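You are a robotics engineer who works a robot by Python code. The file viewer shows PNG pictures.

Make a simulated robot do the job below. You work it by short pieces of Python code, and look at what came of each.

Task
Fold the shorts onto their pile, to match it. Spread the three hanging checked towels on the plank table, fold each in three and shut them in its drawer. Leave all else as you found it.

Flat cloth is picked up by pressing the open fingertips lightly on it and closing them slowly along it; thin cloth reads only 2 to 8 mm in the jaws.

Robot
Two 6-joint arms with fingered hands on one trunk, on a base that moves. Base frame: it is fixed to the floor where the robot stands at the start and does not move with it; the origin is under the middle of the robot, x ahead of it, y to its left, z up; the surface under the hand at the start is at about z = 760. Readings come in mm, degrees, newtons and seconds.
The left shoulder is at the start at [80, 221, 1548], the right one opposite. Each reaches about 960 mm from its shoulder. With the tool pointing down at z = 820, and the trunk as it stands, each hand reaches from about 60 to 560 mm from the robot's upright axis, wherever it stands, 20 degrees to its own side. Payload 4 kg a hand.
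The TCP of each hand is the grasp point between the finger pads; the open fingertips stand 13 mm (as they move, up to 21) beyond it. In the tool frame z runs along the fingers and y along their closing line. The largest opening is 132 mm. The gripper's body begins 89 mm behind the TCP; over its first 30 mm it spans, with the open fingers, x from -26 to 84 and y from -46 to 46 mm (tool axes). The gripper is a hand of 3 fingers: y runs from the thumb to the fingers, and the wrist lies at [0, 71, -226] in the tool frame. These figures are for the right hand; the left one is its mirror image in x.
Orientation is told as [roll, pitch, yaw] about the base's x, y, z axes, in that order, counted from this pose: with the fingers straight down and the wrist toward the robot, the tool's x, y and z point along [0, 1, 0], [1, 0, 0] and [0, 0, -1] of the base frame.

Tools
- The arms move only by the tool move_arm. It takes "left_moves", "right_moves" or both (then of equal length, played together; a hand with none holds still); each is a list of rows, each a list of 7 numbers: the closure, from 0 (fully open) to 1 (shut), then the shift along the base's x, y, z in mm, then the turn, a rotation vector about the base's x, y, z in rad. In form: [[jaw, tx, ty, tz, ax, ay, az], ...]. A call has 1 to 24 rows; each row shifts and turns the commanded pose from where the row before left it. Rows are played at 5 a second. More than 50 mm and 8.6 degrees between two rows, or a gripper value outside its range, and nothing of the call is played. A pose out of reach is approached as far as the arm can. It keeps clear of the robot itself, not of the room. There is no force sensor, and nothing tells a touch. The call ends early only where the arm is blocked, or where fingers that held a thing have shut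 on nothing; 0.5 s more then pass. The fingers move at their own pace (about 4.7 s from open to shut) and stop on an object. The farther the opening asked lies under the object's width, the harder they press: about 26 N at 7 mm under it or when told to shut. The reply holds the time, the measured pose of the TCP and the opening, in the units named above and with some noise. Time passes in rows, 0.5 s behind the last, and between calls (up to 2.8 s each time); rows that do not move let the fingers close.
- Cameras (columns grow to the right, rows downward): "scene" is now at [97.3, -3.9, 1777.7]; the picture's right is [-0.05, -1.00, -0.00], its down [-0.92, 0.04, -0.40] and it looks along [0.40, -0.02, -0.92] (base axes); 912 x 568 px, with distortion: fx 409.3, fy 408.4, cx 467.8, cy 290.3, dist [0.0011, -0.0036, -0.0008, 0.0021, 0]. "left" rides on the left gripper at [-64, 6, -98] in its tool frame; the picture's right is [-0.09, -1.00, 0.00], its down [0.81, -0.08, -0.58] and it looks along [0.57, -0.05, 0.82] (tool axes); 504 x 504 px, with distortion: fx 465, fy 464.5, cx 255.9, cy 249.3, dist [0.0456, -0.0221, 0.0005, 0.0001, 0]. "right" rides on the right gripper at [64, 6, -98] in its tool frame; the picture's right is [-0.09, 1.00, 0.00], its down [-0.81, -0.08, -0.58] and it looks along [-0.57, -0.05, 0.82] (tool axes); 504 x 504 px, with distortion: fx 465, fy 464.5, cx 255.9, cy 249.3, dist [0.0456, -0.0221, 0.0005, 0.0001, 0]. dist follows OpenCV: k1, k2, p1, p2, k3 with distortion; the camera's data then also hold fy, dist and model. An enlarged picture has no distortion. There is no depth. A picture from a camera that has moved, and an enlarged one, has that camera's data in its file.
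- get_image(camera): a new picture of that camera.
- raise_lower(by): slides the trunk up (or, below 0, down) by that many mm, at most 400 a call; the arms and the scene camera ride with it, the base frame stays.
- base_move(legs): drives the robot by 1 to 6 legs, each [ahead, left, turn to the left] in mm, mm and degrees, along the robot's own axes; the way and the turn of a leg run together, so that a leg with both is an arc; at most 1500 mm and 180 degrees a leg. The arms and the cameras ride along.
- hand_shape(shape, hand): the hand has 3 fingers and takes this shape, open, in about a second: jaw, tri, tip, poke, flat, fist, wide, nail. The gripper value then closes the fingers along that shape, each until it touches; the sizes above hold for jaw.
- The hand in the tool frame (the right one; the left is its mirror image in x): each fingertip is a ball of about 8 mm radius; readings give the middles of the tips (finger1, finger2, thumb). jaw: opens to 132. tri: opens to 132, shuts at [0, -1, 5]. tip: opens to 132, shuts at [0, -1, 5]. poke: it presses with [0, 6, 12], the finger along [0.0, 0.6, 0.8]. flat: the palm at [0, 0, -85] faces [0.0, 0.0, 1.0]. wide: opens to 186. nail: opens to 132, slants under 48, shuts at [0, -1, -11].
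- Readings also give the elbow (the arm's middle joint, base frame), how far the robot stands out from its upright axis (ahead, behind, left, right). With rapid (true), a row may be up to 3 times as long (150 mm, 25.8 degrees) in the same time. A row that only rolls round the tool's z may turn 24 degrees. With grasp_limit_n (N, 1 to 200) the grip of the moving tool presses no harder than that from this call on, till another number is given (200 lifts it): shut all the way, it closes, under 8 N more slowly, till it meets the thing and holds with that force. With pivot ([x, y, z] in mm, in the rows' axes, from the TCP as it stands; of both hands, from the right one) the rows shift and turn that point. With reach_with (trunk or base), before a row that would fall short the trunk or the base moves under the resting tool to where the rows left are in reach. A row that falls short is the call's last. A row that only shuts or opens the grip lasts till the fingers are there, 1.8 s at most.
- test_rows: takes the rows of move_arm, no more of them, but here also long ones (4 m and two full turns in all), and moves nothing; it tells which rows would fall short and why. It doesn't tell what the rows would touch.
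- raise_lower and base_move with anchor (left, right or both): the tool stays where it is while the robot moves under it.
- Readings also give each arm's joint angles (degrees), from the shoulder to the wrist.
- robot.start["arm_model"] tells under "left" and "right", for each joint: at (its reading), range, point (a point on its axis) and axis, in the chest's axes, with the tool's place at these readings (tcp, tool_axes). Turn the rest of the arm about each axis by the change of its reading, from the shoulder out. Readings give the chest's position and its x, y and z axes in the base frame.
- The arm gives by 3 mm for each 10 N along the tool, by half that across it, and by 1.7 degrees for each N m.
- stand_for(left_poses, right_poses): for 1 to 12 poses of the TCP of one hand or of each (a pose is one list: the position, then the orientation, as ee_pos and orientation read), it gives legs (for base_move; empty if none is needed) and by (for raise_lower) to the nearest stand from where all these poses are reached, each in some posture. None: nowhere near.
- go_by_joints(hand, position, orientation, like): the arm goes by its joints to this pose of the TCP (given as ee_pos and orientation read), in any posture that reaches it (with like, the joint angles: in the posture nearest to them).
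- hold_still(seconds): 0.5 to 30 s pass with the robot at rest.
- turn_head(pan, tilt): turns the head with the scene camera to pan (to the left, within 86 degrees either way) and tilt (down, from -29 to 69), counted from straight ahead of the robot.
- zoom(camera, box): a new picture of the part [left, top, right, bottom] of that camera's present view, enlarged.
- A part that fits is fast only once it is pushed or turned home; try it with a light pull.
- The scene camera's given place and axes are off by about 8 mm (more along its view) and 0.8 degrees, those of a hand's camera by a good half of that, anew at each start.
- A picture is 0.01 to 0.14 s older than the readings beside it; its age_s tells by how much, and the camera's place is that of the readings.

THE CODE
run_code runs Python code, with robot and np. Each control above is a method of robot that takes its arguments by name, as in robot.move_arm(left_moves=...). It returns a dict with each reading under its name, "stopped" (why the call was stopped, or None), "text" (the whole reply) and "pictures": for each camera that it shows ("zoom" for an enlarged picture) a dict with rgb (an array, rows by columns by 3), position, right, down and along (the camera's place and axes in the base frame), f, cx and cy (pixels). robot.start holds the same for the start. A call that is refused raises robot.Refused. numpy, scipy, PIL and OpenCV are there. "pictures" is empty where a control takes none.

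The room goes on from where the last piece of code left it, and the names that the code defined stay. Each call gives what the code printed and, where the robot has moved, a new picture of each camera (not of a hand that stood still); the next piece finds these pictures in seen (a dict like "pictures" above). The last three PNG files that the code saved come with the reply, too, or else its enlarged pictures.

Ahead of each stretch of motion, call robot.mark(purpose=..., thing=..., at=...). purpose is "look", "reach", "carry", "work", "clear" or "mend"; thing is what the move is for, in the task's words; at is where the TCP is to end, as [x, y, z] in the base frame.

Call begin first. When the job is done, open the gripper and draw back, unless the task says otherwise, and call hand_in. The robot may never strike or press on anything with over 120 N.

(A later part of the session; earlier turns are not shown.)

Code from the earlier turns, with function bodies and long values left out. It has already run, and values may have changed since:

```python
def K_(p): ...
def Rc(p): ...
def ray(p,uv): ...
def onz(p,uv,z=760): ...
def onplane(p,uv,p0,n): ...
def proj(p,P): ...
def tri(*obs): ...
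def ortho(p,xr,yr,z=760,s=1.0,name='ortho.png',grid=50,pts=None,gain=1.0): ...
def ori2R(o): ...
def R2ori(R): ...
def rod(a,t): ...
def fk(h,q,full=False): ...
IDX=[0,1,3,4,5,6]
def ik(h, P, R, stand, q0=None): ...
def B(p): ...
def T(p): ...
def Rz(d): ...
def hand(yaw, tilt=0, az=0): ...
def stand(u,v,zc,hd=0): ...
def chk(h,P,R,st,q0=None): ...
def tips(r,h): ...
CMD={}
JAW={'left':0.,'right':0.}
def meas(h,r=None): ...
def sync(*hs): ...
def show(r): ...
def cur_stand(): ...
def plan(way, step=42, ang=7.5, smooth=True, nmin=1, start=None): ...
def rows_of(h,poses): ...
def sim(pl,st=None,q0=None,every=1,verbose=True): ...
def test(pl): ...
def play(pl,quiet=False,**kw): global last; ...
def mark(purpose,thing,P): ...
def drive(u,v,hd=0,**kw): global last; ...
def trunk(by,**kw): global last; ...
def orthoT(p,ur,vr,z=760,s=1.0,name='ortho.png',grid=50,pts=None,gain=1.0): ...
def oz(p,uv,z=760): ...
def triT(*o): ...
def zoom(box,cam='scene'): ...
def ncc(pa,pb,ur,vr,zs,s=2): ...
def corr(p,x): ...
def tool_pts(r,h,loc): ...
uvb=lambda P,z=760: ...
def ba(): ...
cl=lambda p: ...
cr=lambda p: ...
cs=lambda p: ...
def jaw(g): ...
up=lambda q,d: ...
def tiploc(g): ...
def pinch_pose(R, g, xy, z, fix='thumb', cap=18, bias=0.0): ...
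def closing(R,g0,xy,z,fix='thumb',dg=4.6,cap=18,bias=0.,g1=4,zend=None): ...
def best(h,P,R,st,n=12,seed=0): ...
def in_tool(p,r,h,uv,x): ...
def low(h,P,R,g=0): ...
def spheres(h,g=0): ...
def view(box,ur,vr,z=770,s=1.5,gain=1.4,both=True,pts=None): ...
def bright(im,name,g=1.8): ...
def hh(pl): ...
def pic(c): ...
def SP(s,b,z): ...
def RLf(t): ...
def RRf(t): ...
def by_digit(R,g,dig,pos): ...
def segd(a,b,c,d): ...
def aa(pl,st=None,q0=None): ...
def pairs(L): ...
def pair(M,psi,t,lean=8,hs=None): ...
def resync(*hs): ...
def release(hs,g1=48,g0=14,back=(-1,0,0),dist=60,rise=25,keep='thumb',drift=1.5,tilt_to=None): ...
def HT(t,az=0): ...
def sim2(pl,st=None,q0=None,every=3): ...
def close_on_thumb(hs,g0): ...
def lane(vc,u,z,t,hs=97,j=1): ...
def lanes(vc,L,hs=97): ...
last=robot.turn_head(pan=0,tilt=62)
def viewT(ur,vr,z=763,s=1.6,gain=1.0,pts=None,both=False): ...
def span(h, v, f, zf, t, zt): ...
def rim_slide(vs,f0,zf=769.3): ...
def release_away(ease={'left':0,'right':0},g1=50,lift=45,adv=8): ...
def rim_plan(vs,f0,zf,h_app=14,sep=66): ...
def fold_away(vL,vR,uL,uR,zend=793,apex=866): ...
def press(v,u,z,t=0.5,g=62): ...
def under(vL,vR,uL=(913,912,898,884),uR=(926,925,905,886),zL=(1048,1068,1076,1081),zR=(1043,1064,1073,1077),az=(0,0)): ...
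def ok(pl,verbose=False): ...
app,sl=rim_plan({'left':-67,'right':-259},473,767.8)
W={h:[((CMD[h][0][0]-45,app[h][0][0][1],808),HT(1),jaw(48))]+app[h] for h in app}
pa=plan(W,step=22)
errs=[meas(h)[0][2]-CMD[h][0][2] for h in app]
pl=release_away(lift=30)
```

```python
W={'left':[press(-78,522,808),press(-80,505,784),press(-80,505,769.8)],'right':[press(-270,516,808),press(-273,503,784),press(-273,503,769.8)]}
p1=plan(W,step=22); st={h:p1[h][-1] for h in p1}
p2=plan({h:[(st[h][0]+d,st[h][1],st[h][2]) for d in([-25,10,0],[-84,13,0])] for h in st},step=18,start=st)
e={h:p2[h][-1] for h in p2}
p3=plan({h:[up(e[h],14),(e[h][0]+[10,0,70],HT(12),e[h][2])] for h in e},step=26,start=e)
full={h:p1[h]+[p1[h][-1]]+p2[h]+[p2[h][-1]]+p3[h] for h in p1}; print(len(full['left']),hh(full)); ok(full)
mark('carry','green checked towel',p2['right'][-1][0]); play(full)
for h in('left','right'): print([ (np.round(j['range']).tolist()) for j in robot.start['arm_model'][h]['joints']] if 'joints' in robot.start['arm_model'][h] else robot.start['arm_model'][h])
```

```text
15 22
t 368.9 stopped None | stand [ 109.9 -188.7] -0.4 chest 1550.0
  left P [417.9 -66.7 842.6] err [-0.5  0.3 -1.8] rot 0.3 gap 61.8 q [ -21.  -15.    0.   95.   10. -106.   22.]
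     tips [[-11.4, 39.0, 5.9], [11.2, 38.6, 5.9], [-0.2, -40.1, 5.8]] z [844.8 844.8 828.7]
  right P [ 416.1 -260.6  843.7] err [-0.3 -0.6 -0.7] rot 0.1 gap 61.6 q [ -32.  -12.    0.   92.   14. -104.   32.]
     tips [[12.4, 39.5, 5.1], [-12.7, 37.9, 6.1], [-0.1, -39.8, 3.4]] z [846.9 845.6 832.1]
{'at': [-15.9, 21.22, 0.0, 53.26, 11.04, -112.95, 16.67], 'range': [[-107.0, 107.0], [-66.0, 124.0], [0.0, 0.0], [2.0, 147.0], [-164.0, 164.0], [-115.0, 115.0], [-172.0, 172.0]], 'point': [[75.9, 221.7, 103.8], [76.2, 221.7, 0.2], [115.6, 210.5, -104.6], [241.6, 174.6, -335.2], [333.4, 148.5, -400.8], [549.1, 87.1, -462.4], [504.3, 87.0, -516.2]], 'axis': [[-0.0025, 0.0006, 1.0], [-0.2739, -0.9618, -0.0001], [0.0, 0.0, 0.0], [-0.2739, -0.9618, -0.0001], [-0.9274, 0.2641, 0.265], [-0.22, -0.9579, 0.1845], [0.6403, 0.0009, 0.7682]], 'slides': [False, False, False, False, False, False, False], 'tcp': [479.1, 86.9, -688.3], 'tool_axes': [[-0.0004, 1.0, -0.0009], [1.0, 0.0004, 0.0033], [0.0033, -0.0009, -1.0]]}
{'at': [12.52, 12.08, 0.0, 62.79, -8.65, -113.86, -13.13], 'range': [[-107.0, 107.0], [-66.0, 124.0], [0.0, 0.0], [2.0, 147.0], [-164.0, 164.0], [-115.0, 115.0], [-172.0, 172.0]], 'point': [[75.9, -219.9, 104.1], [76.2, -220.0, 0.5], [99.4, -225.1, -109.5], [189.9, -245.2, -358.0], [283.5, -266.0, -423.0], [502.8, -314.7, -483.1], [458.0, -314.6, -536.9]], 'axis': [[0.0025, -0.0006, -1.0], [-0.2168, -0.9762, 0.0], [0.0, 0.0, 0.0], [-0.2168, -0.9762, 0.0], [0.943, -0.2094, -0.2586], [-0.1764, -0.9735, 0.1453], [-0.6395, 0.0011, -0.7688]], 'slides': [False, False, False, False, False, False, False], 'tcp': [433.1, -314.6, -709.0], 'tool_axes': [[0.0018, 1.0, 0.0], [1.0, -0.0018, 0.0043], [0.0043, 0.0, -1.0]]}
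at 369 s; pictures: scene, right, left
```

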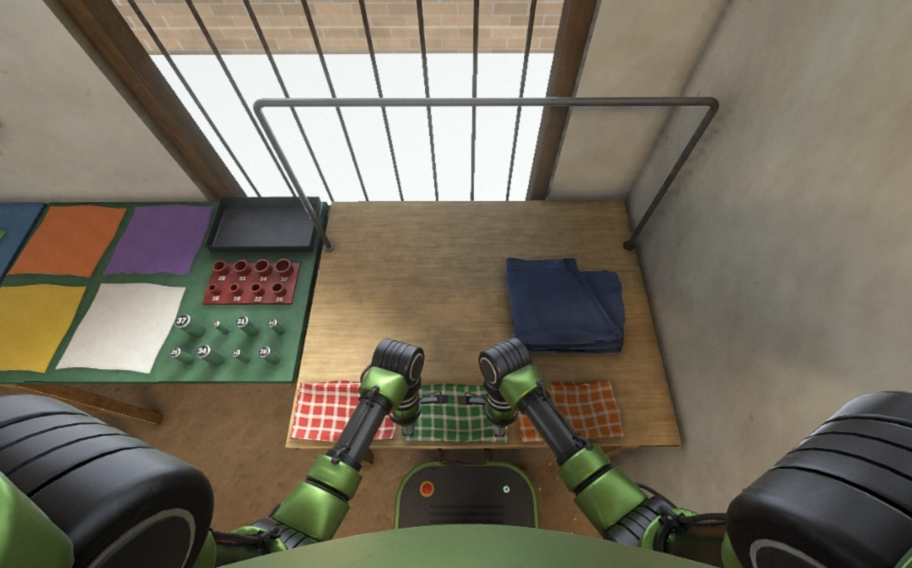

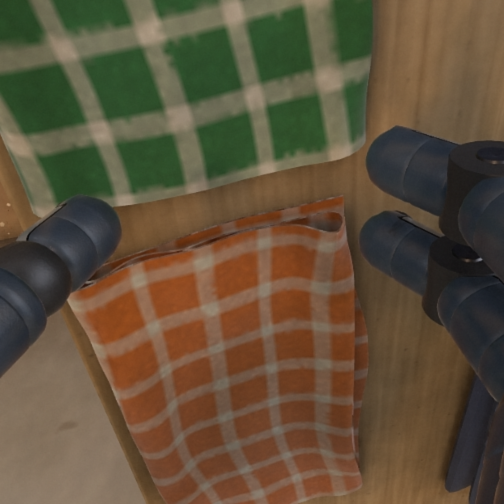

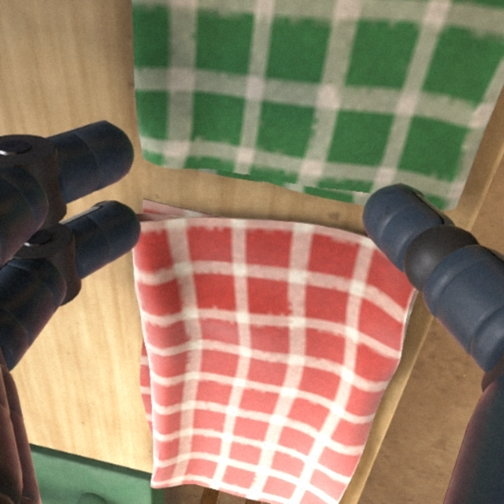

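```python
qL=np.array(last['left_joint angles'],float); qR=np.array(last['right_joint angles'],float)
def pr(h,P,R,st):
    q,e,el,wr=chk(h,P,R,st,qL if h=='left' else qR); return f"e{e:3.0f} q{np.round(q[IDX]).astype(int).tolist()} elb{np.round(el).astype(int).tolist()}"
for su,zc in[(-100,1380),(-150,1380),(-100,1430),(-60,1400)]:
    st=stand(su,-165,zc); print('== stand',su,zc)
    for nm,h,P,t in[('handle','right',(322,-183,665),60),('pull150','right',(172,-183,665),60),('pull290','right',(32,-183,665),60),('pull290b','right',(28,-183,660),35),
                    ('rim0','right',(356,-260,764),15),('rim1','right',(322,-260,775),55),('lift','right',(300,-260,880),55),
                    ('drag','right',(200,-260,665),40),('away','right',(240,-260,675),-4),('away0','right',(130,-260,760),20)]:
        print(f'{nm:9s}',pr(h,P,HT(t),st))
```

```text
== stand -100 1380
handle    e  0 q[-48, -10, 78, -18, -55, 57] elb[-42, -407, 1005]
pull150   e  0 q[-81, -20, 85, -22, -64, 91] elb[-37, -474, 1014]
pull290   e 32 q[-107, -17, 87, -13, -76, 112] elb[-1, -458, 1011]
pull290b  e  0 q[-97, -23, 96, 5, -73, 95] elb[-10, -496, 1021]
rim0      e 12 q[-18, 2, 92, 9, -115, 21] elb[26, -369, 1007]
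rim1      e  0 q[-33, -22, 109, -8, -74, 34] elb[-111, -442, 1018]
lift      e  0 q[-36, -25, 129, -9, -91, 35] elb[-124, -458, 1025]
drag      e  0 q[-45, -26, 98, 0, -72, 45] elb[-117, -478, 1027]
away      e 14 q[-21, -1, 77, 16, -115, 23] elb[8, -373, 1005]
away0     e  0 q[-42, -30, 119, 14, -104, 44] elb[-137, -489, 1036]
== stand -150 1380
handle    e  0 q[-41, -5, 72, -16, -54, 49] elb[-68, -381, 1004]
pull150   e  0 q[-68, -18, 84, -21, -60, 78] elb[-102, -458, 1012]
pull290   e  0 q[-106, -19, 85, -20, -73, 113] elb[-49, -467, 1013]
pull290b  e  0 q[-83, -23, 96, 5, -74, 81] elb[-87, -495, 1020]
rim0      e  7 q[-16, 10, 82, 8, -115, 18] elb[28, -356, 1019]
rim1      e  0 q[-27, -15, 104, -7, -75, 28] elb[-129, -414, 1009]
lift      e  0 q[-29, -18, 124, -7, -92, 28] elb[-144, -425, 1012]
drag      e  0 q[-35, -21, 94, 0, -74, 35] elb[-153, -442, 1016]
away      e 11 q[-18, 8, 67, 14, -115, 20] elb[12, -357, 1015]
away0     e  0 q[-34, -24, 116, 12, -109, 36] elb[-169, -450, 1022]
== stand -100 1430
handle    e  0 q[-48, -5, 63, -21, -46, 61] elb[-20, -382, 1054]
pull150   e  0 q[-81, -15, 72, -24, -56, 95] elb[-32, -444, 1058]
pull290   e 32 q[-107, -13, 74, -14, -67, 114] elb[-9, -431, 1057]
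pull290b  e  0 q[-97, -19, 84, 6, -65, 94] elb[-12, -473, 1064]
rim0      e  0 q[-18, 4, 82, 8, -110, 19] elb[41, -364, 1060]
rim1      e  0 q[-33, -20, 99, -9, -66, 35] elb[-102, -436, 1065]
lift      e  0 q[-36, -26, 120, -9, -83, 36] elb[-126, -460, 1076]
drag      e  0 q[-45, -23, 86, 0, -64, 45] elb[-100, -461, 1069]
away      e  0 q[-20, 4, 63, 15, -109, 20] elb[39, -362, 1060]
away0     e  0 q[-42, -28, 110, 14, -97, 42] elb[-130, -483, 1082]
== stand -60 1400
handle    e  0 q[-55, -12, 75, -20, -54, 66] elb[-6, -419, 1026]
pull150   e  0 q[-92, -18, 80, -22, -65, 102] elb[21, -466, 1032]
pull290   e 59 q[-107, -15, 83, -7, -75, 112] elb[34, -441, 1028]
pull290b  e  1 q[-107, -21, 91, 6, -69, 105] elb[45, -477, 1036]
rim0      e  2 q[-20, -2, 94, 9, -115, 22] elb[39, -377, 1024]
rim1      e  0 q[-39, -26, 108, -10, -71, 41] elb[-85, -468, 1047]
lift      e  0 q[-43, -31, 128, -10, -87, 43] elb[-99, -493, 1058]
drag      e  0 q[-55, -28, 95, 0, -67, 55] elb[-66, -504, 1052]
away      e  0 q[-23, -4, 78, 17, -115, 24] elb[28, -381, 1024]
away0     e  0 q[-52, -34, 118, 16, -97, 52] elb[-91, -524, 1067]
at 369 s; pictures: none, as the robot has not moved
```

```python
mark('reach','drawer handle',(322,-183,665))
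drive(-125,-30)
trunk(-110,anchor='left')
zH3=zoom([440,330,600,430],'scene')
```

```text
t 371.1 stopped None | stand [-129.7  -32.9] 0.2 chest 1550.0
  left P [182.6  90.9 842.1] err [0. 0. 0.] rot 0.0 gap 61.8 q [ -21.  -15.    0.   95.   10. -106.   22.]
     tips [[-11.4, 39.0, 5.9], [11.2, 38.6, 5.9], [-0.2, -40.1, 5.8]] z [844.2 844.2 828.3]
  right P [ 183.  -102.7  842.7] err [0. 0. 0.] rot 0.0 gap 61.6 q [ -32.  -12.    0.   92.   14. -104.   32.]
     tips [[12.4, 39.5, 5.1], [-12.7, 37.9, 6.1], [-0.1, -39.8, 3.4]] z [845.9 844.5 831.2]
t 372.5 stopped None | stand [-128.   -38.1] 0.5 chest 1495.7
  left P [180.2  92.5 843.4] err [0. 0. 0.] rot 0.0 gap 61.8 q [ -21.  -17.    0.  106.   11. -114.   24.]
     tips [[-11.4, 39.0, 5.9], [11.2, 38.6, 5.9], [-0.2, -40.1, 5.8]] z [845.6 845.6 829.5]
  right P [ 180.1 -100.9  789.9] err [0. 0. 0.] rot 0.0 gap 61.6 q [ -32.  -12.    0.   92.   14. -104.   32.]
     tips [[12.4, 39.5, 5.1], [-12.7, 37.9, 6.1], [-0.1, -39.8, 3.4]] z [793.1 791.8 778.3]
at 373 s; pictures: scene, right, left, 490_zoom.png
```

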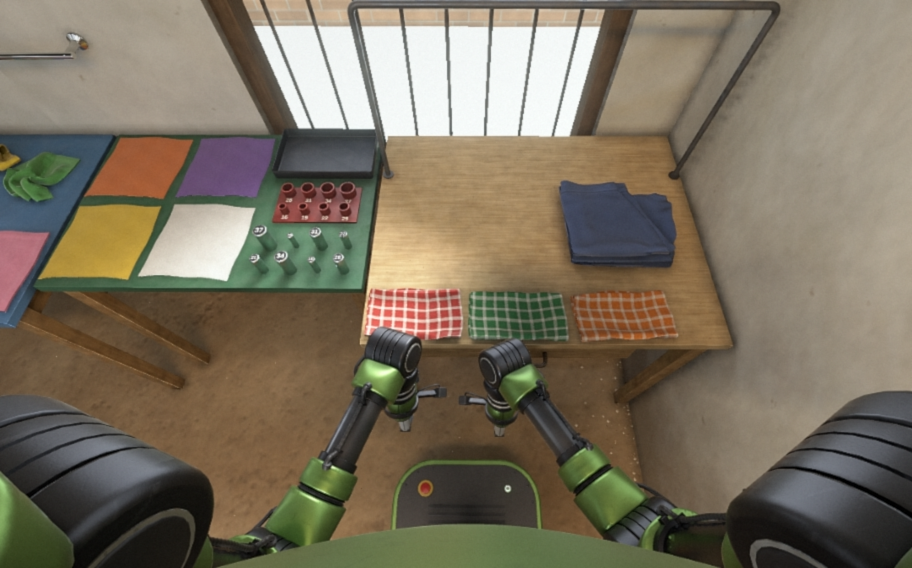

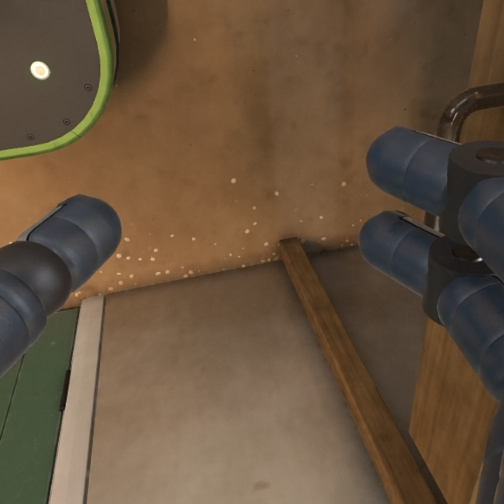

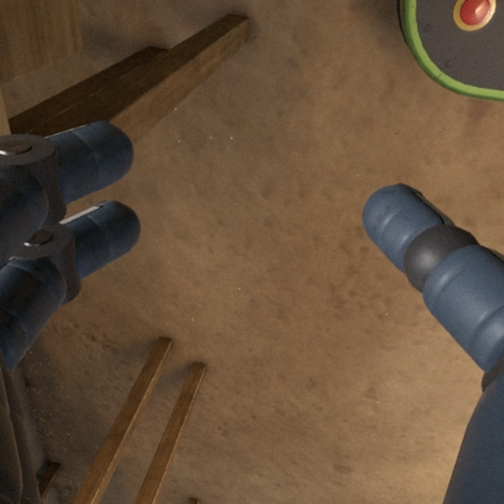

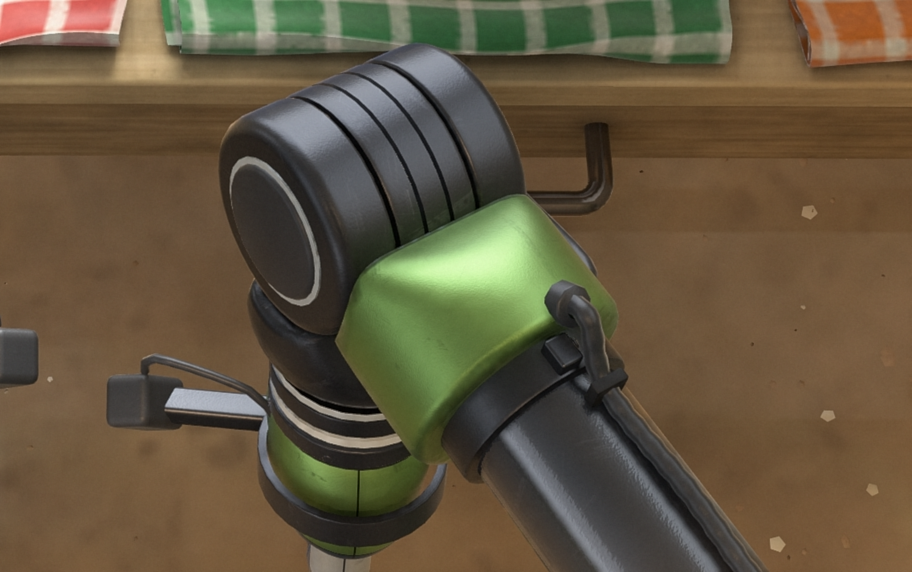

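```python
trunk(-56)
W={'right':[((215,-150,720),HT(35),jaw(48)),((262,-183,700),HT(60),jaw(40))],'left':[((215,130,830),HT(20),jaw(56)),((270,195,850),HT(28),jaw(52))]}
pl=plan(W,step=30); print(len(pl['left']),hh(pl)); ok(pl); play(pl)
zH3=zoom([440,310,600,410],'scene')
```

```text
t 373.9 stopped None | stand [-128.   -38.1] 0.5 chest 1439.5
  left P [179.8  92.8 787.1] err [0. 0. 0.] rot 0.0 gap 61.8 q [ -21.  -17.    0.  106.   11. -114.   24.]
     tips [[-11.4, 39.0, 5.9], [11.2, 38.6, 5.9], [-0.2, -40.1, 5.8]] z [789.3 789.3 773.2]
  right P [ 179.6 -100.9  733.4] err [0. 0. 0.] rot 0.0 gap 61.6 q [ -32.  -12.    0.   92.   14. -104.   32.]
     tips [[12.4, 39.5, 5.1], [-12.7, 37.9, 6.1], [-0.1, -39.8, 3.4]] z [736.6 735.3 721.8]
7 76
t 376.5 stopped None | stand [-128.   -38.1] 0.5 chest 1439.5
  left P [271.2 194.3 850.3] err [ 1.2 -0.7  0.3] rot 0.2 gap 51.7 q [   1.  -16.    0.  115.   -0. -111.   -2.]
     tips [[-12.7, 34.1, 4.8], [12.0, 34.3, 4.7], [-0.3, -35.1, 4.4]] z [862.  862.1 830. ]
  right P [ 262.3 -182.9  699.4] err [ 0.3  0.1 -0.6] rot 0.1 gap 39.9 q [-26. -23.   0.  83. -13. -42.  34.]
     tips [[12.3, 27.8, 5.3], [-12.0, 28.1, 4.1], [-0.2, -28.7, 4.4]] z [720.8 721.7 672.4]
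at 376 s; pictures: scene, right, left, 495_zoom.png
```

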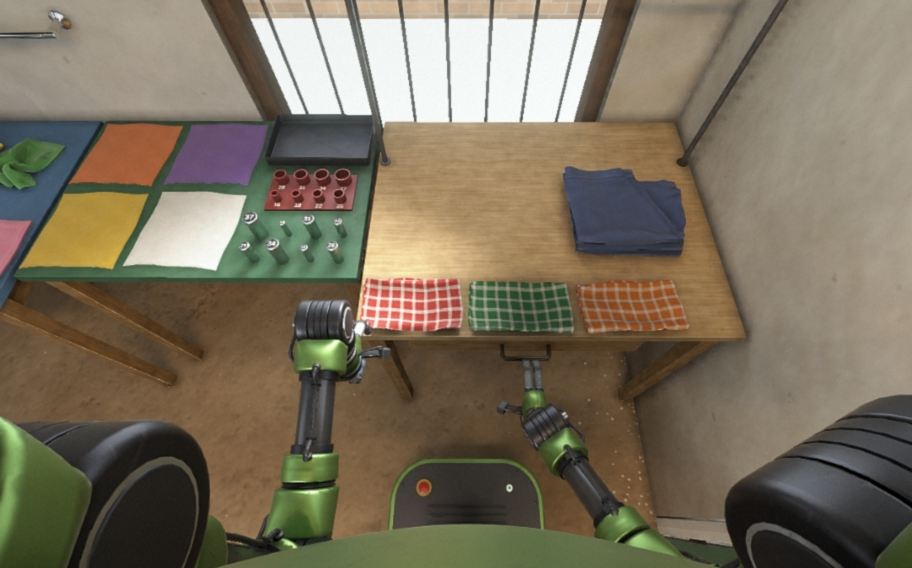

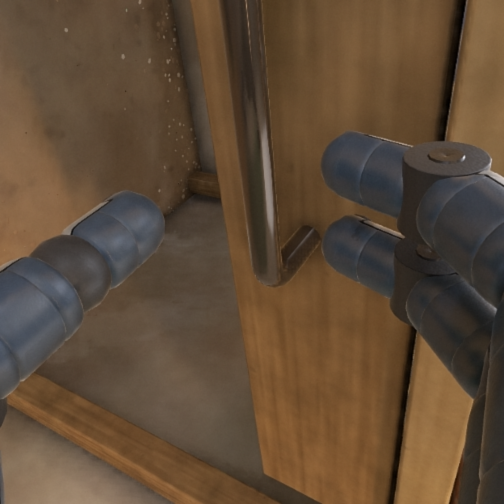

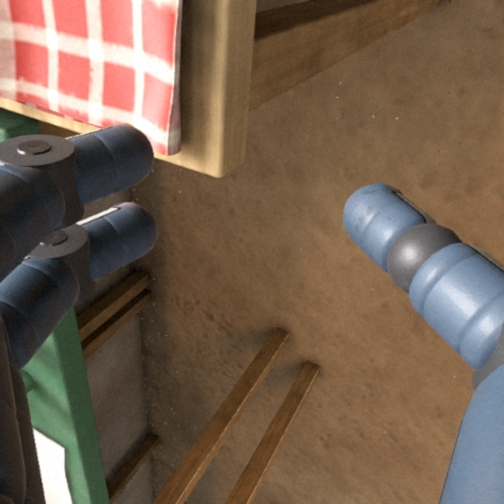

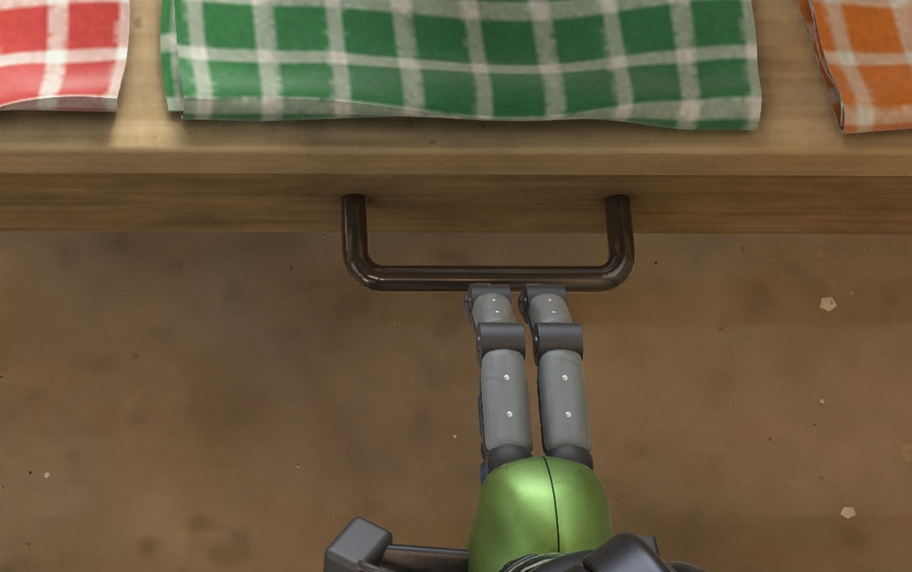

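```python
Rc=cr(seen['right']); H3=cs(zH3)
print('leg end',triT((Rc,(308,237)),(H3,(618,199))))
print('bend',triT((Rc,(269,273)),(H3,(615,273))))
def line_uz(obs):
    # intersect rays in the u-z plane (the bar runs along v)
    A=[];b=[]
    for p,uv in obs:
        o,d=ray(p,uv); o=T(o); d=T(d); n=np.array([d[2],-d[0]]); n/=np.linalg.norm(n); A.append(n); b.append(n@o[[0,2]])
    return np.linalg.lstsq(np.array(A),np.array(b),rcond=None)[0]
print('bar',line_uz([(Rc,(251,100)),(H3,(490,279))]),line_uz([(Rc,(259,200)),(H3,(490,279))]),line_uz([(Rc,(243,10)),(H3,(490,279))]))
print('front bottom',line_uz([(Rc,(222,200)),(H3,(700,233))]),line_uz([(Rc,(262,460)),(H3,(700,233))]))
print('slab bottom edge',line_uz([(Rc,(467,10)),(H3,(700,176))]))
fb=line_uz([(Rc,(262,460)),(H3,(700,233))])
print('front right-bottom corner',T(onplane(Rc,(264,472),B([fb[0],0,0]),B([1,0,0]))))
print('front top',T(onplane(Rc,(458,10),B([fb[0],0,0]),B([1,0,0]))),T(onplane(Rc,(392,490),B([fb[0],0,0]),B([1,0,0]))))
z4=zoom([340,300,660,420],'scene')
```

```text
Traceback (most recent call last):
  File "code155", line 2, in <module>
    Rc=cr(seen['right']); H3=cs(zH3)
                             ~~^^^^^
  File "code13", line 4, in <lambda>
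    cl=lambda p:corr(p,CAL['left']); cr=lambda p:corr(p,CAL['right']); cs=lambda p:corr(p,CAL['scene'])
                                                                                   ~~~~^^^^^^^^^^^^^^^^
  File "code11", line 3, in corr
    q=dict(p); R=Rc(p); q['position']=np.array(p['position'],float)+R.T@x[:3]
                 ~~^^^
TypeError: 'dict' object is not callable
at 376 s; pictures: none, as the robot has not moved
```

```python
RC_=Rc
def Rc(p): return np.array([p['right'],p['down'],p['along']],float)
rc1=RC_; H3=cs(zH3)
print('leg end',triT((rc1,(308,237)),(H3,(618,199))))
print('bend',triT((rc1,(269,273)),(H3,(615,273))))
def line_uz(obs):
    A=[];b=[]
    for p,uv in obs:
        o,d=ray(p,uv); o=T(o); d=T(d); n=np.array([d[2],-d[0]]); n/=np.linalg.norm(n); A.append(n); b.append(n@o[[0,2]])
    return np.linalg.lstsq(np.array(A),np.array(b),rcond=None)[0]
print('bar',line_uz([(rc1,(251,100)),(H3,(490,279))]),line_uz([(rc1,(259,200)),(H3,(490,279))]),line_uz([(rc1,(243,10)),(H3,(490,279))]))
print('front bottom',line_uz([(rc1,(222,200)),(H3,(700,233))]),line_uz([(rc1,(262,460)),(H3,(700,233))]))
print('slab bottom edge',line_uz([(rc1,(467,10)),(H3,(700,176))]))
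fb=line_uz([(rc1,(262,460)),(H3,(700,233))])
print('front right-bottom corner',T(onplane(rc1,(264,472),B([fb[0],0,0]),B([1,0,0]))))
print('front top',T(onplane(rc1,(458,10),B([fb[0],0,0]),B([1,0,0]))),T(onplane(rc1,(392,490),B([fb[0],0,0]),B([1,0,0]))))
z4=zoom([350,290,690,400],'scene')
```

```text
leg end (array([ 345.7, -244.1,  677.5]), [0.6, 0.6])
bend (array([ 310.7, -240.3,  676.1]), [1.1, 1.1])
bar [308.  676.5] [308.3 675.6] [307.9 676.7]
front bottom [347.9 628. ] [347.3 629.7]
slab bottom edge [336.1 733.4]
front right-bottom corner [ 347.3 -490.4  630. ]
front top [ 347.3 -149.   729.1] [ 347.3 -429.2  730.4]
at 376 s; pictures: 497_zoom.png
```

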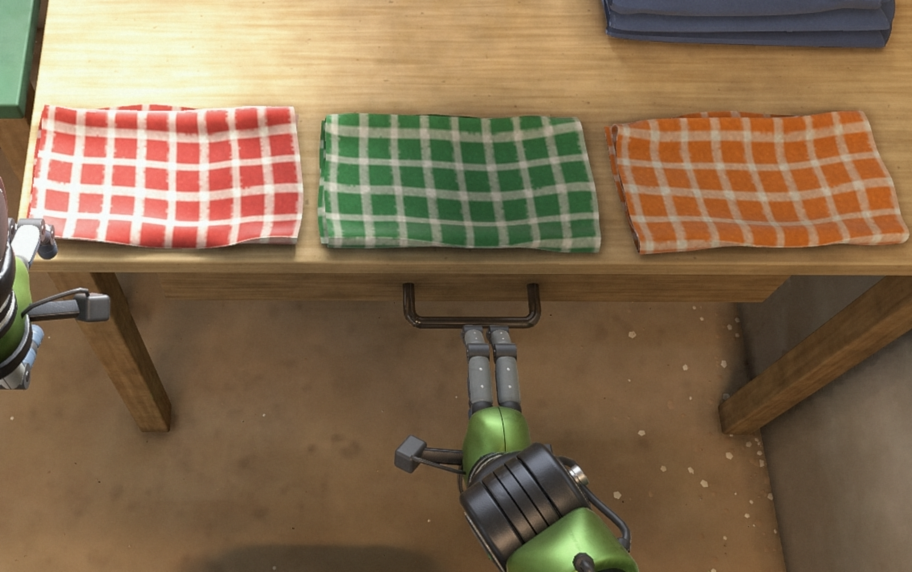

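```python
resync()
Pg=np.array([319.1,-183.5,667.6])
pl=plan({'right':[(Pg,HT(60),jaw(32))]},step=16)
pl['right']+=[(Pg,HT(60),1.)]
ok(pl); mark('reach','drawer handle',Pg); play(pl)
```

```text
t 379.8 stopped None | stand [-128.   -38.1] 0.5 chest 1439.5
  left P [271.4 194.2 850.2] err [ 0.2 -0.1 -0.1] rot 0.2 gap 51.7 q [   1.  -16.    0.  115.   -0. -111.   -2.]
     tips [[-12.7, 34.1, 4.8], [12.0, 34.3, 4.7], [-0.3, -35.1, 4.4]] z [861.9 862.  829.9]
  right P [ 319.2 -184.1  667.4] err [ 0.1 -0.6 -0.2] rot 0.1 gap 0.0 q [-19. -13.   0.  69. -10. -37.  26.]
     tips [[12.9, 1.3, 4.4], [-11.9, 1.3, 4.5], [0.5, -3.5, 2.0]] z [666.3 666.3 663.4]
at 380 s; pictures: scene, right
```

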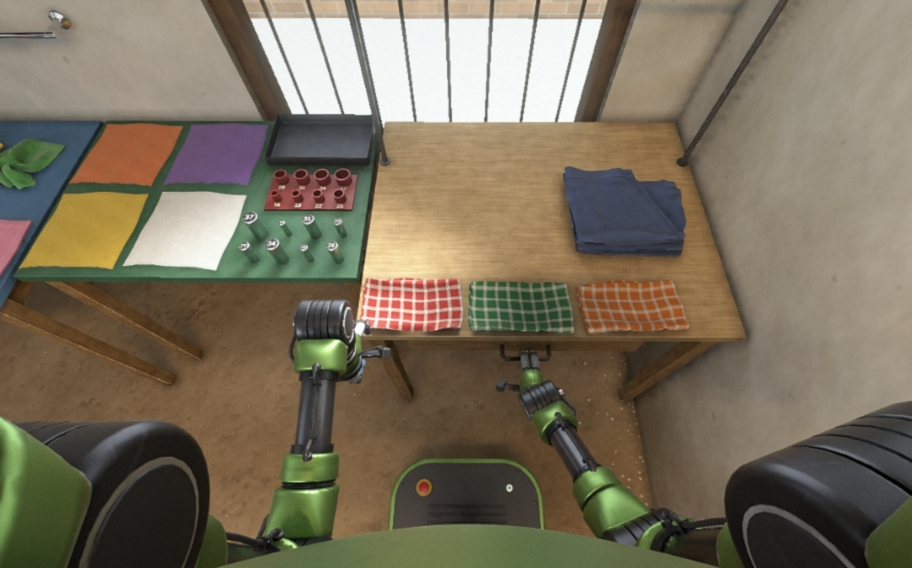

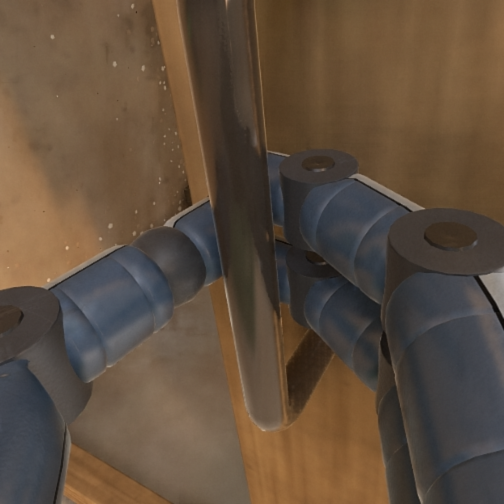

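```python
BL=np.array([0,2,-13.])
def onbar(u,t,j=1.,z=676.3,v=-183.5,bl=BL):
    R=HT(t); return (np.array([u,v,z])-R@bl,R,j)
print(onbar(308,60)[0])
pull=[(306,60),(301,60),(294,60),(285,60),(273,60),(258,59),(241,58),(223,56),(205,54),(187,52),(169,50),(151,48),(135,46),(120,44),(108,43)]
pl={'right':[onbar(u,t) for u,t in pull]}
more={'right':[onbar(u,t) for u,t in[(90,41),(70,39),(50,37),(30,35),(10,33)]]}
q=sim2(pl); sim2(more,q0=q); test({'right':pl['right']+more['right']}); ok(pl)
mark('work','drawer',pl['right'][-1][0]); play(pl)
```

```text
[ 318.3 -183.5  668.1]
right n 15 err 0.0 jump 4 qmin [-52. -32.  68. -13. -54.  28.] qmax [-20. -13.  88.  -3. -37.  54.] end [-52. -32.  88.  -3. -54.  54.] elb [-151. -389. 1101.] wr [  10. -182.  879.]
right n 5 err 0.0 jump 9 qmin [-92. -36.  89.  -1. -57.  58.] qmax [-57. -33.  92.   9. -55.  87.] end [-92. -36.  92.   9. -56.  87.] elb [ -43. -445. 1113.] wr [ -51. -182.  892.]
every row is in reach
right fingertips at the last pose, as now bent (base frame): [[39.0, -168.0, 662.0], [42.0, -192.0, 662.0], [36.0, -181.0, 661.0]]
t 383.4 stopped None | stand [-128.   -38.1] 0.5 chest 1439.5
  left P [272.2 194.3 849.5] err [ 1.  -0.  -0.8] rot 0.2 gap 51.7 q [   1.  -16.    0.  115.   -0. -110.   -2.]
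     tips [[-12.7, 34.1, 4.8], [12.0, 34.3, 4.7], [-0.3, -35.1, 4.4]] z [861.3 861.5 829.1]
  right P [ 120.3 -183.4  664.5] err [ 4.9  0.1 -0.9] rot 0.3 gap 0.0 q [-48. -32.   0.  88.  -3. -54.  50.]
     tips [[11.9, 1.5, 5.4], [-11.8, 3.5, 4.3], [0.3, -0.5, -0.1]] z [661.6 663.7 664.2]
at 383 s; pictures: scene, right
```

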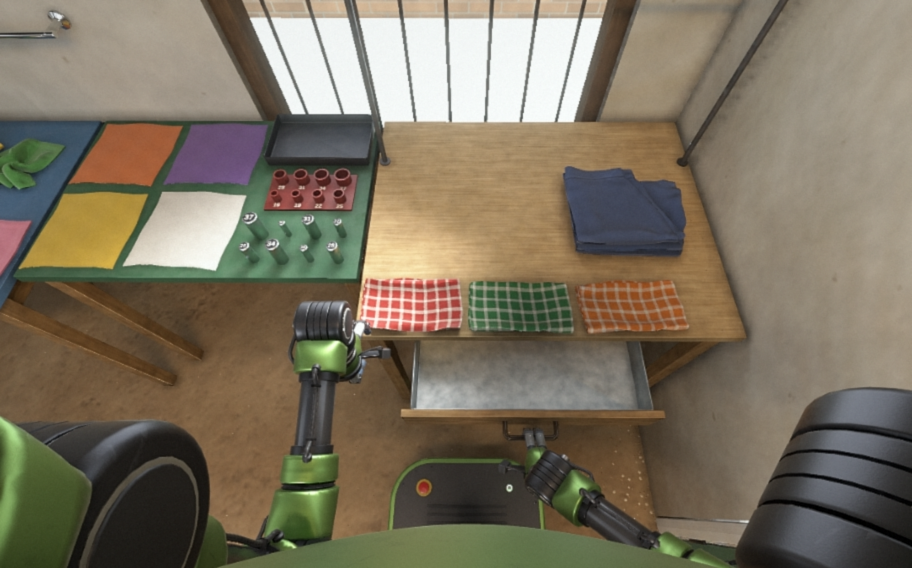

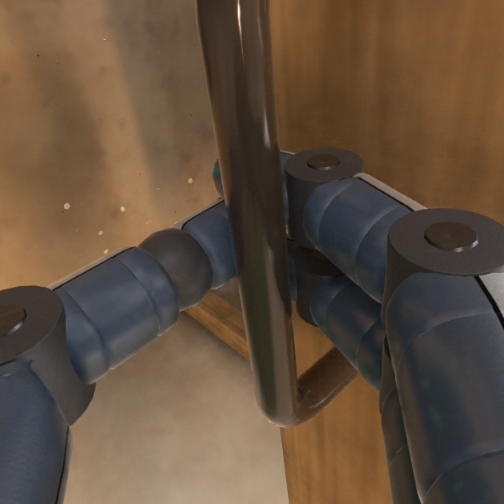

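```python
z5=zoom([390,320,680,450],'scene'); Z5=cs(z5)
```

```text
at 383 s; pictures: 505_zoom.png
```

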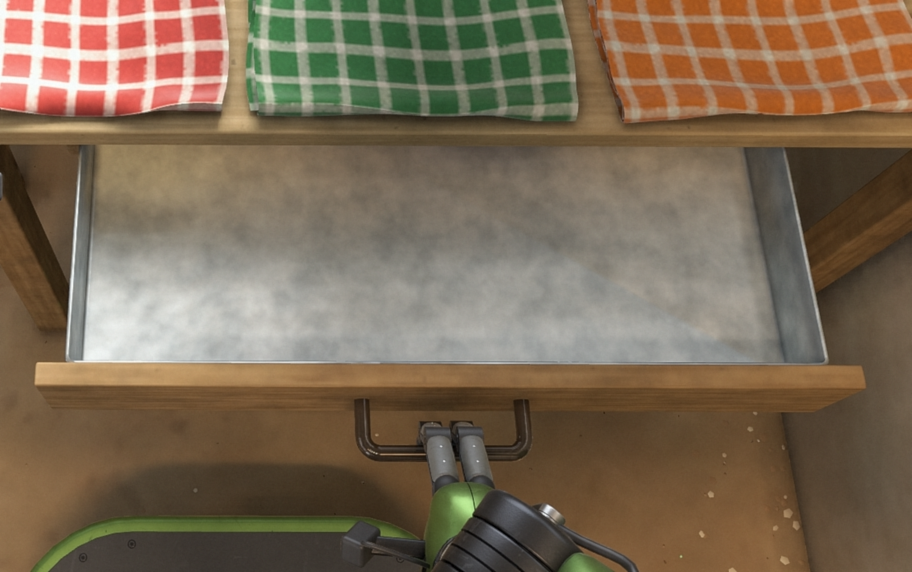

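```python
for nm,uv in [('front TL outer',(35,385)),('front TR outer',(866,389)),('front TL inner',(36,363)),('front TR inner',(862,366))]: print(nm,oz(Z5,uv,730).round(1))
print('bar',oz(Z5,(400,454),676.3).round(1))
for z in(730,722,715,708,700): print(z,'tray rim',oz(Z5,(67,361),z).round(1),oz(Z5,(828,364),z).round(1),oz(Z5,(80,147),z).round(1),oz(Z5,(785,149),z).round(1))
for z in(650,645,640,635,630): print(z,'floor',oz(Z5,(83,361),z).round(1),oz(Z5,(785,363),z).round(1),oz(Z5,(95,147),z).round(1),oz(Z5,(744,149),z).round(1))
```

```text
front TL outer [152.3 114.9 730. ]
front TR outer [ 154.6 -481.7  730. ]
front TL inner [167.7 115.5 730. ]
front TR inner [ 170.8 -482.3  730. ]
bar [ 115.1 -150.9  676.3]
730 tray rim [169.3  93.2 730. ] [ 172.  -457.9  730. ] [333.7  95.  730. ] [ 337.3 -457.9  730. ]
722 tray rim [171.   94.3 722. ] [ 173.7 -461.5  722. ] [336.7  96.  722. ] [ 340.3 -461.5  722. ]
715 tray rim [172.4  95.2 715. ] [ 175.1 -464.6  715. ] [339.3  97.  715. ] [ 343.  -464.6  715. ]
708 tray rim [173.9  96.2 708. ] [ 176.6 -467.8  708. ] [342.   97.9 708. ] [ 345.7 -467.8  708. ]
700 tray rim [175.5  97.2 700. ] [ 178.3 -471.3  700. ] [345.  99. 700.] [ 348.8 -471.3  700. ]
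650 floor [186.   91.3 650. ] [ 189.2 -460.   650. ] [364.1  93.  650. ] [ 367.6 -458.8  650. ]
645 floor [187.   91.9 645. ] [ 190.3 -462.1  645. ] [366.   93.6 645. ] [ 369.5 -460.8  645. ]
640 floor [188.   92.5 640. ] [ 191.3 -464.1  640. ] [367.9  94.2 640. ] [ 371.4 -462.9  640. ]
635 floor [189.1  93.1 635. ] [ 192.4 -466.2  635. ] [369.8  94.8 635. ] [ 373.3 -465.   635. ]
630 floor [190.1  93.7 630. ] [ 193.4 -468.3  630. ] [371.7  95.4 630. ] [ 375.2 -467.   630. ]
at 383 s; pictures: none, as the robot has not moved
```

```python
u=108
for k in range(5):
    u2=u-17
    pl={'right':[onbar(u2,np.interp(u2,[23,108],[35,43]))]}
    play(pl,quiet=True); u=u2
    lag=meas('right')[0][0]-CMD['right'][0][0]; print(u,round(lag,1),last['right_finger_gap'])
    if lag>8.5 or last['right_finger_gap']>6: break
show(last)
z5=zoom([380,320,700,490],'scene'); Z5=cs(z5)
```

```text
91 4.2 0.0
74 4.0 0.0
57 3.6 0.0
40 3.1 0.0
23 2.4 0.0
t 387.4 stopped None | stand [-127.9  -38. ] 0.5 chest 1439.5
  left P [272.1 194.4 849.4] err [ 0.9  0.1 -0.9] rot 0.2 gap 51.7 q [   1.  -16.    0.  115.   -0. -110.   -2.]
     tips [[-12.7, 34.1, 4.8], [12.0, 34.3, 4.7], [-0.3, -35.1, 4.4]] z [861.2 861.4 829. ]
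  right P [  31.2 -184.2  663.3] err [ 2.4 -0.7 -1.2] rot 0.3 gap 0.0 q [-86. -36.   0.  92.   6. -56.  83.]
     tips [[11.9, 1.5, 5.4], [-11.8, 3.5, 4.3], [-0.3, 0.8, -0.1]] z [659.7 661.7 663.8]
at 387 s; pictures: scene, right, 511_zoom.png
```

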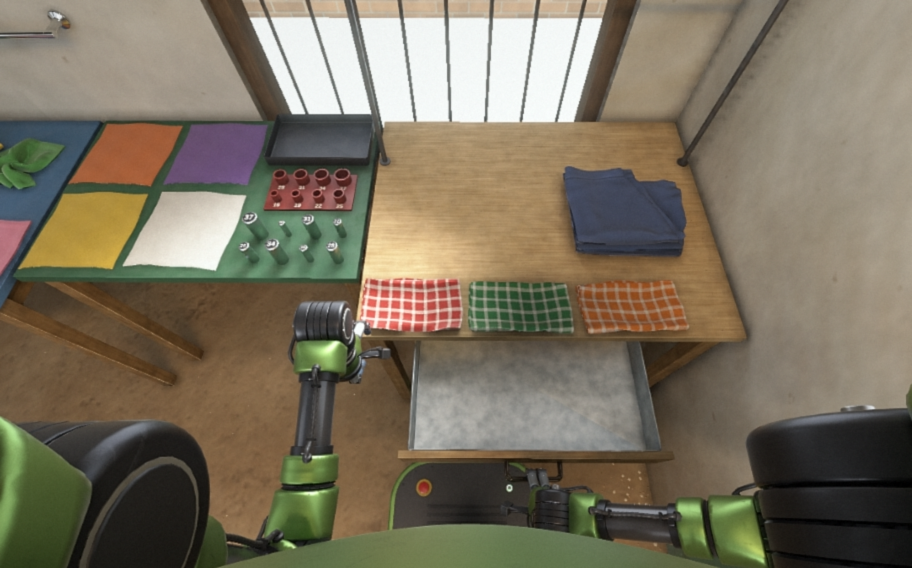

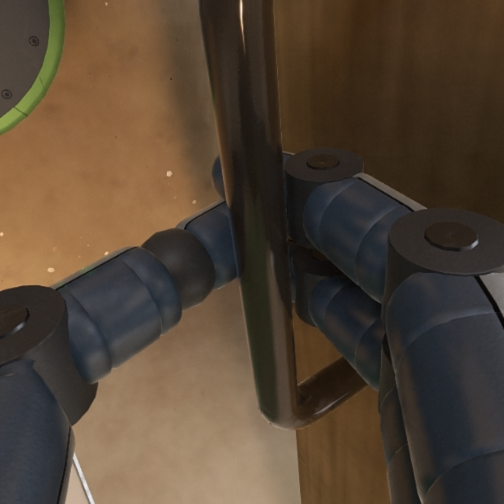

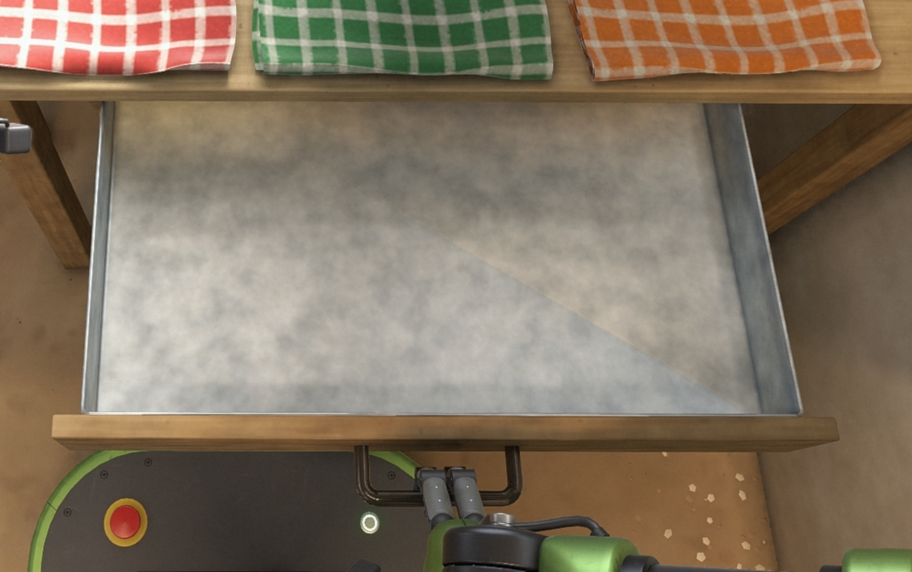

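```python
print('inner front',oz(Z5,(55,415),730).round(1),oz(Z5,(835,418),730).round(1),'outer',oz(Z5,(52,437),730).round(1),'bar',oz(Z5,(390,498),676.3).round(1))
viewT((300,560),(-600,260),z=770,s=1.05)
P,R=meas('right')[0],CMD['right'][1]
CMD['right']=(CMD['right'][0],R)
a=onbar(25,35,jaw(28))
app,sl=rim_plan({'left':200,'right':9},396,768.3,h_app=26,sep=72)
Wr=[(a[0]-a[1][:,2]*26,HT(32),jaw(28)),((14,-180,735),HT(22),jaw(30)),((40,-165,790),HT(16),jaw(36)),((200,-70,815),HT(15),jaw(48)),app['right'][0]]
Pl=CMD['left']
Wl=[(Pl[0],Pl[1],JAW['left'])]*3+[((305,198,830),HT(22),jaw(54)),app['left'][0]]
pr_=plan({'right':Wr,'left':Wl},step=36,start={'right':a,'left':(Pl[0],Pl[1],JAW['left'])})
full={'right':[a]+pr_['right'],'left':[(Pl[0],Pl[1],JAW['left'])]+pr_['left']}
print(len(full['left']),hh(full)); test(full); q=sim2(full); sim2(sl,q0=q)
for p in full['right']:
    c,r=spheres('right',132*(1-p[2])); w=p[0]+c@p[1].T
    d=np.hypot(np.maximum(np.maximum(68-w[:,0],w[:,0]-87),0),np.maximum(w[:,2]-730,0))-r
    print(np.round(p[0]),round(d.min()))
```

```text
inner front [ 80.9 113.4 730. ] [  83.6 -482.4  730. ] outer [ 65.3 114.3 730. ] bar [  28.3 -145.5  676.3]
16 21
every row is in reach
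left fingertips at the last pose, as now bent (base frame): [[367.0, 234.0, 794.0], [364.0, 258.0, 794.0], [299.0, 238.0, 777.0]]
right fingertips at the last pose, as now bent (base frame): [[357.0, 63.0, 786.0], [361.0, 40.0, 786.0], [357.0, 51.0, 790.0]]
right n 16 err 0.0 jump 18 qmin [ -86.  -41.   65.    6. -114.   34.] qmax [-32.  19. 118.  17. -56.  83.] end [ -32.   19.   65.   14. -105.   34.] elb [  83. -172. 1098.] wr [ 365.   10. 1026.]
left n 16 err 1.3 jump 5 qmin [   2.  -16.   83.   -1. -115.   -3.] qmax [   2.    6.  114.   -1. -111.   -3.] end [   2.    6.   83.   -1. -114.   -3.] elb [  25.  187. 1071.] wr [ 365.  201. 1026.]
left n 15 err 0.0 jump 6 qmin [   2.  -17.   80.   -1. -107.   -4.] qmax [  3.   4.  99.   0. -75.  -3.] end [  3. -17.  99.   0. -77.  -4.] elb [-123.  179. 1069.] wr [210. 201. 985.]
right n 15 err 0.0 jump 4 qmin [-46.   0.  62.  -4. -99.  34.] qmax [-33.  18.  83.  12. -77.  47.] end [-46.   0.  83.  -3. -79.  46.] elb [ -23. -230. 1065.] wr [210.  10. 985.]
[  31. -184.  665.] 8
[  15. -183.  693.] 21
[  14. -181.  727.] 27
[  20. -175.  762.] 38
[  38. -166.  789.] 55
[  59. -154.  797.] 59
[  85. -138.  804.] 59
[ 115. -119.  809.] 63
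[ 147. -100.  813.] 75
[179. -82. 815.] 94
[209. -65. 815.] 112
[239. -49. 813.] 131
[268. -34. 810.] 149
[298. -19. 805.] 169
[328.  -5. 798.] 190
[358.   9. 790.] 214
at 388 s; pictures: scene, o1.png
```

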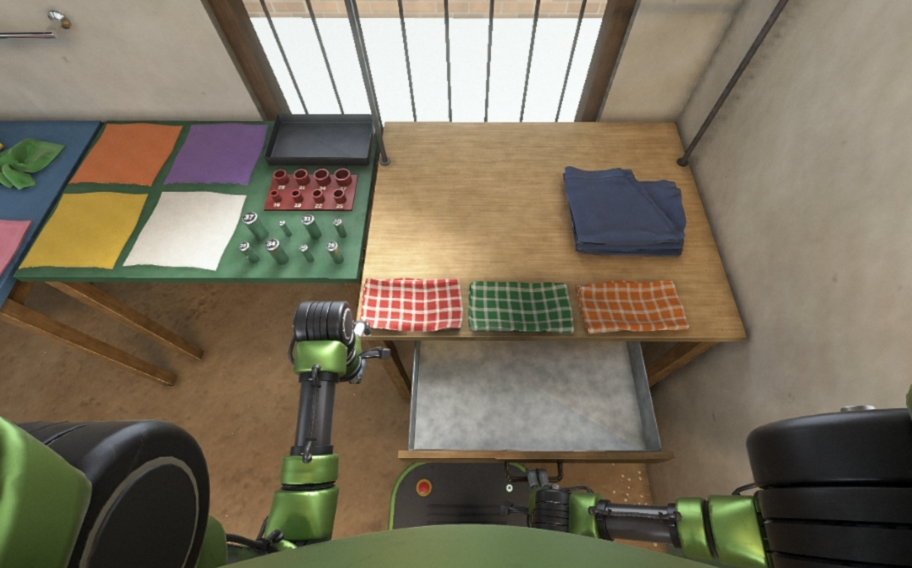

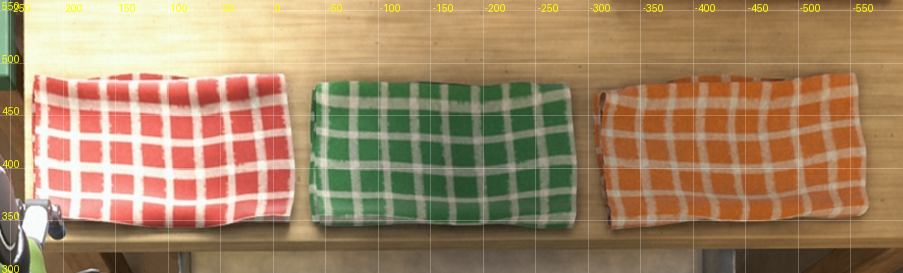

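```python
app,sl=rim_plan({'left':200,'right':9},396,768.3,h_app=23,sep=72)
Wr=[(a[0]-a[1][:,2]*26,HT(32),jaw(28)),((14,-180,735),HT(22),jaw(30)),((40,-165,790),HT(17),jaw(36)),((200,-70,818),HT(17),jaw(48)),((330,2,808),HT(16),jaw(56)),app['right'][0]]
Wl=[(Pl[0],Pl[1],JAW['left'])]*3+[((285,196,840),HT(26),jaw(54)),((335,199,808),HT(19),jaw(56)),app['left'][0]]
pr_=plan({'right':Wr,'left':Wl},step=36,start={'right':a,'left':(Pl[0],Pl[1],JAW['left'])})
a0=(a[0],a[1],a[2])
mark('clear','drawer handle',Wr[2][0])
first={'right':[a0]}; ok(first); play(first,quiet=True)
print(last['right_finger_gap'])
assert last['right_finger_gap']>22
ok(pr_); mark('reach','red checked towel',app['right'][1][0]); play(pr_)
```

```text
28.7
t 393.1 stopped None | stand [-128.   -38.1] 0.5 chest 1439.5
  left P [359.2 200.7 785.6] err [ 0.8  0.7 -1.1] rot 0.4 gap 58.5 q [   2.    5.    0.   83.   -1. -113.   -2.]
     tips [[-12.5, 36.6, 4.5], [12.4, 36.9, 5.3], [0.2, -38.0, 3.7]] z [790.9 790.  772.1]
  right P [360.1   9.  786.5] err [ 1.7  0.  -0.2] rot 0.3 gap 58.5 q [ -32.   18.    0.   66.   13. -105.   34.]
     tips [[11.8, 37.2, 5.4], [-11.8, 36.5, 5.6], [0.5, -38.3, 4.5]] z [790.9 790.6 772.2]
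at 393 s; pictures: scene, right, left
```

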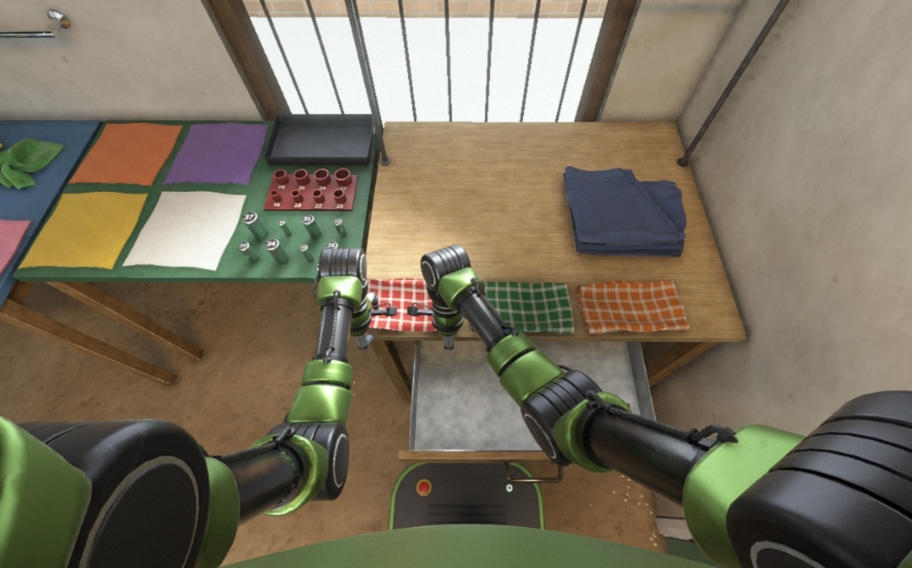

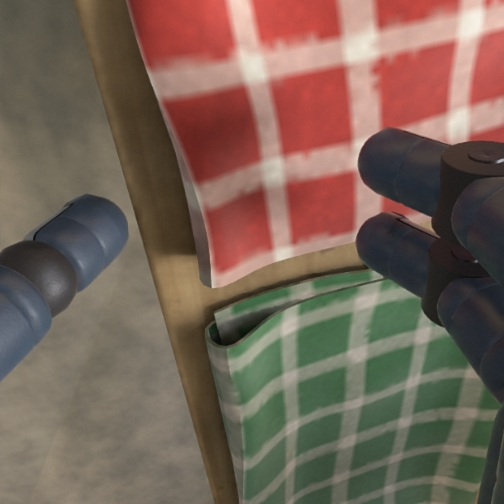

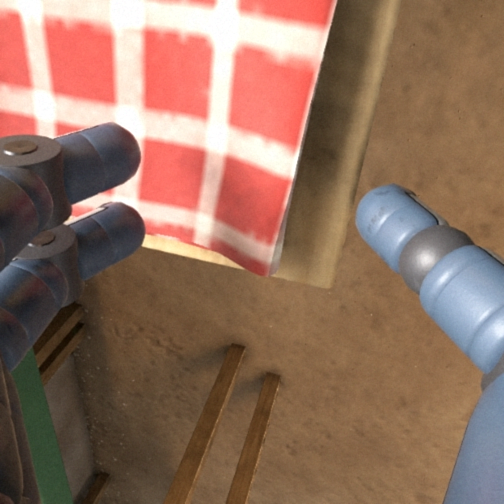

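```python
print(oz(cl(seen['left']),(331,287),760).round(1),oz(cr(seen['right']),(152,250),759).round(1))
resync()
down={h:[up(app[h][1],12),up(app[h][1],4),app[h][1]] for h in app}; ok(down); play(down,quiet=True)
errs=[meas(h)[0][2]-CMD[h][0][2] for h in app]; print(errs)
assert min(errs)>0.7
ok(sl); mark('work','red checked towel',sl['right'][-1][0]); play(sl)
viewT((260,520),(-120,300),z=770,s=1.8)
```

```text
[334.4 239.1 760. ] [334.8 -11.3 759. ]
[np.float64(2.1490010568650177), np.float64(2.0490010568651087)]
t 398.9 stopped None | stand [-128.   -38.1] 0.5 chest 1439.5
  left P [322.6 200.  776.1] err [-0.2 -0.   0.7] rot 0.3 gap 7.8 q [  2. -17.   0.  99.   0. -77.  -2.]
     tips [[-11.9, 7.8, 3.3], [11.5, 8.7, 2.7], [0.0, -5.7, 1.1]] z [779.3 780.4 771.3]
  right P [321.7   8.7 775.7] err [-1.  -0.3  0.3] rot 0.3 gap 8.7 q [-45.  -1.   0.  84.  -4. -80.  46.]
     tips [[12.2, 9.0, 4.4], [-11.7, 8.9, 4.3], [-0.2, -6.8, 0.9]] z [779.  779.  770.2]
at 399 s; pictures: scene, right, left, o1.png
```

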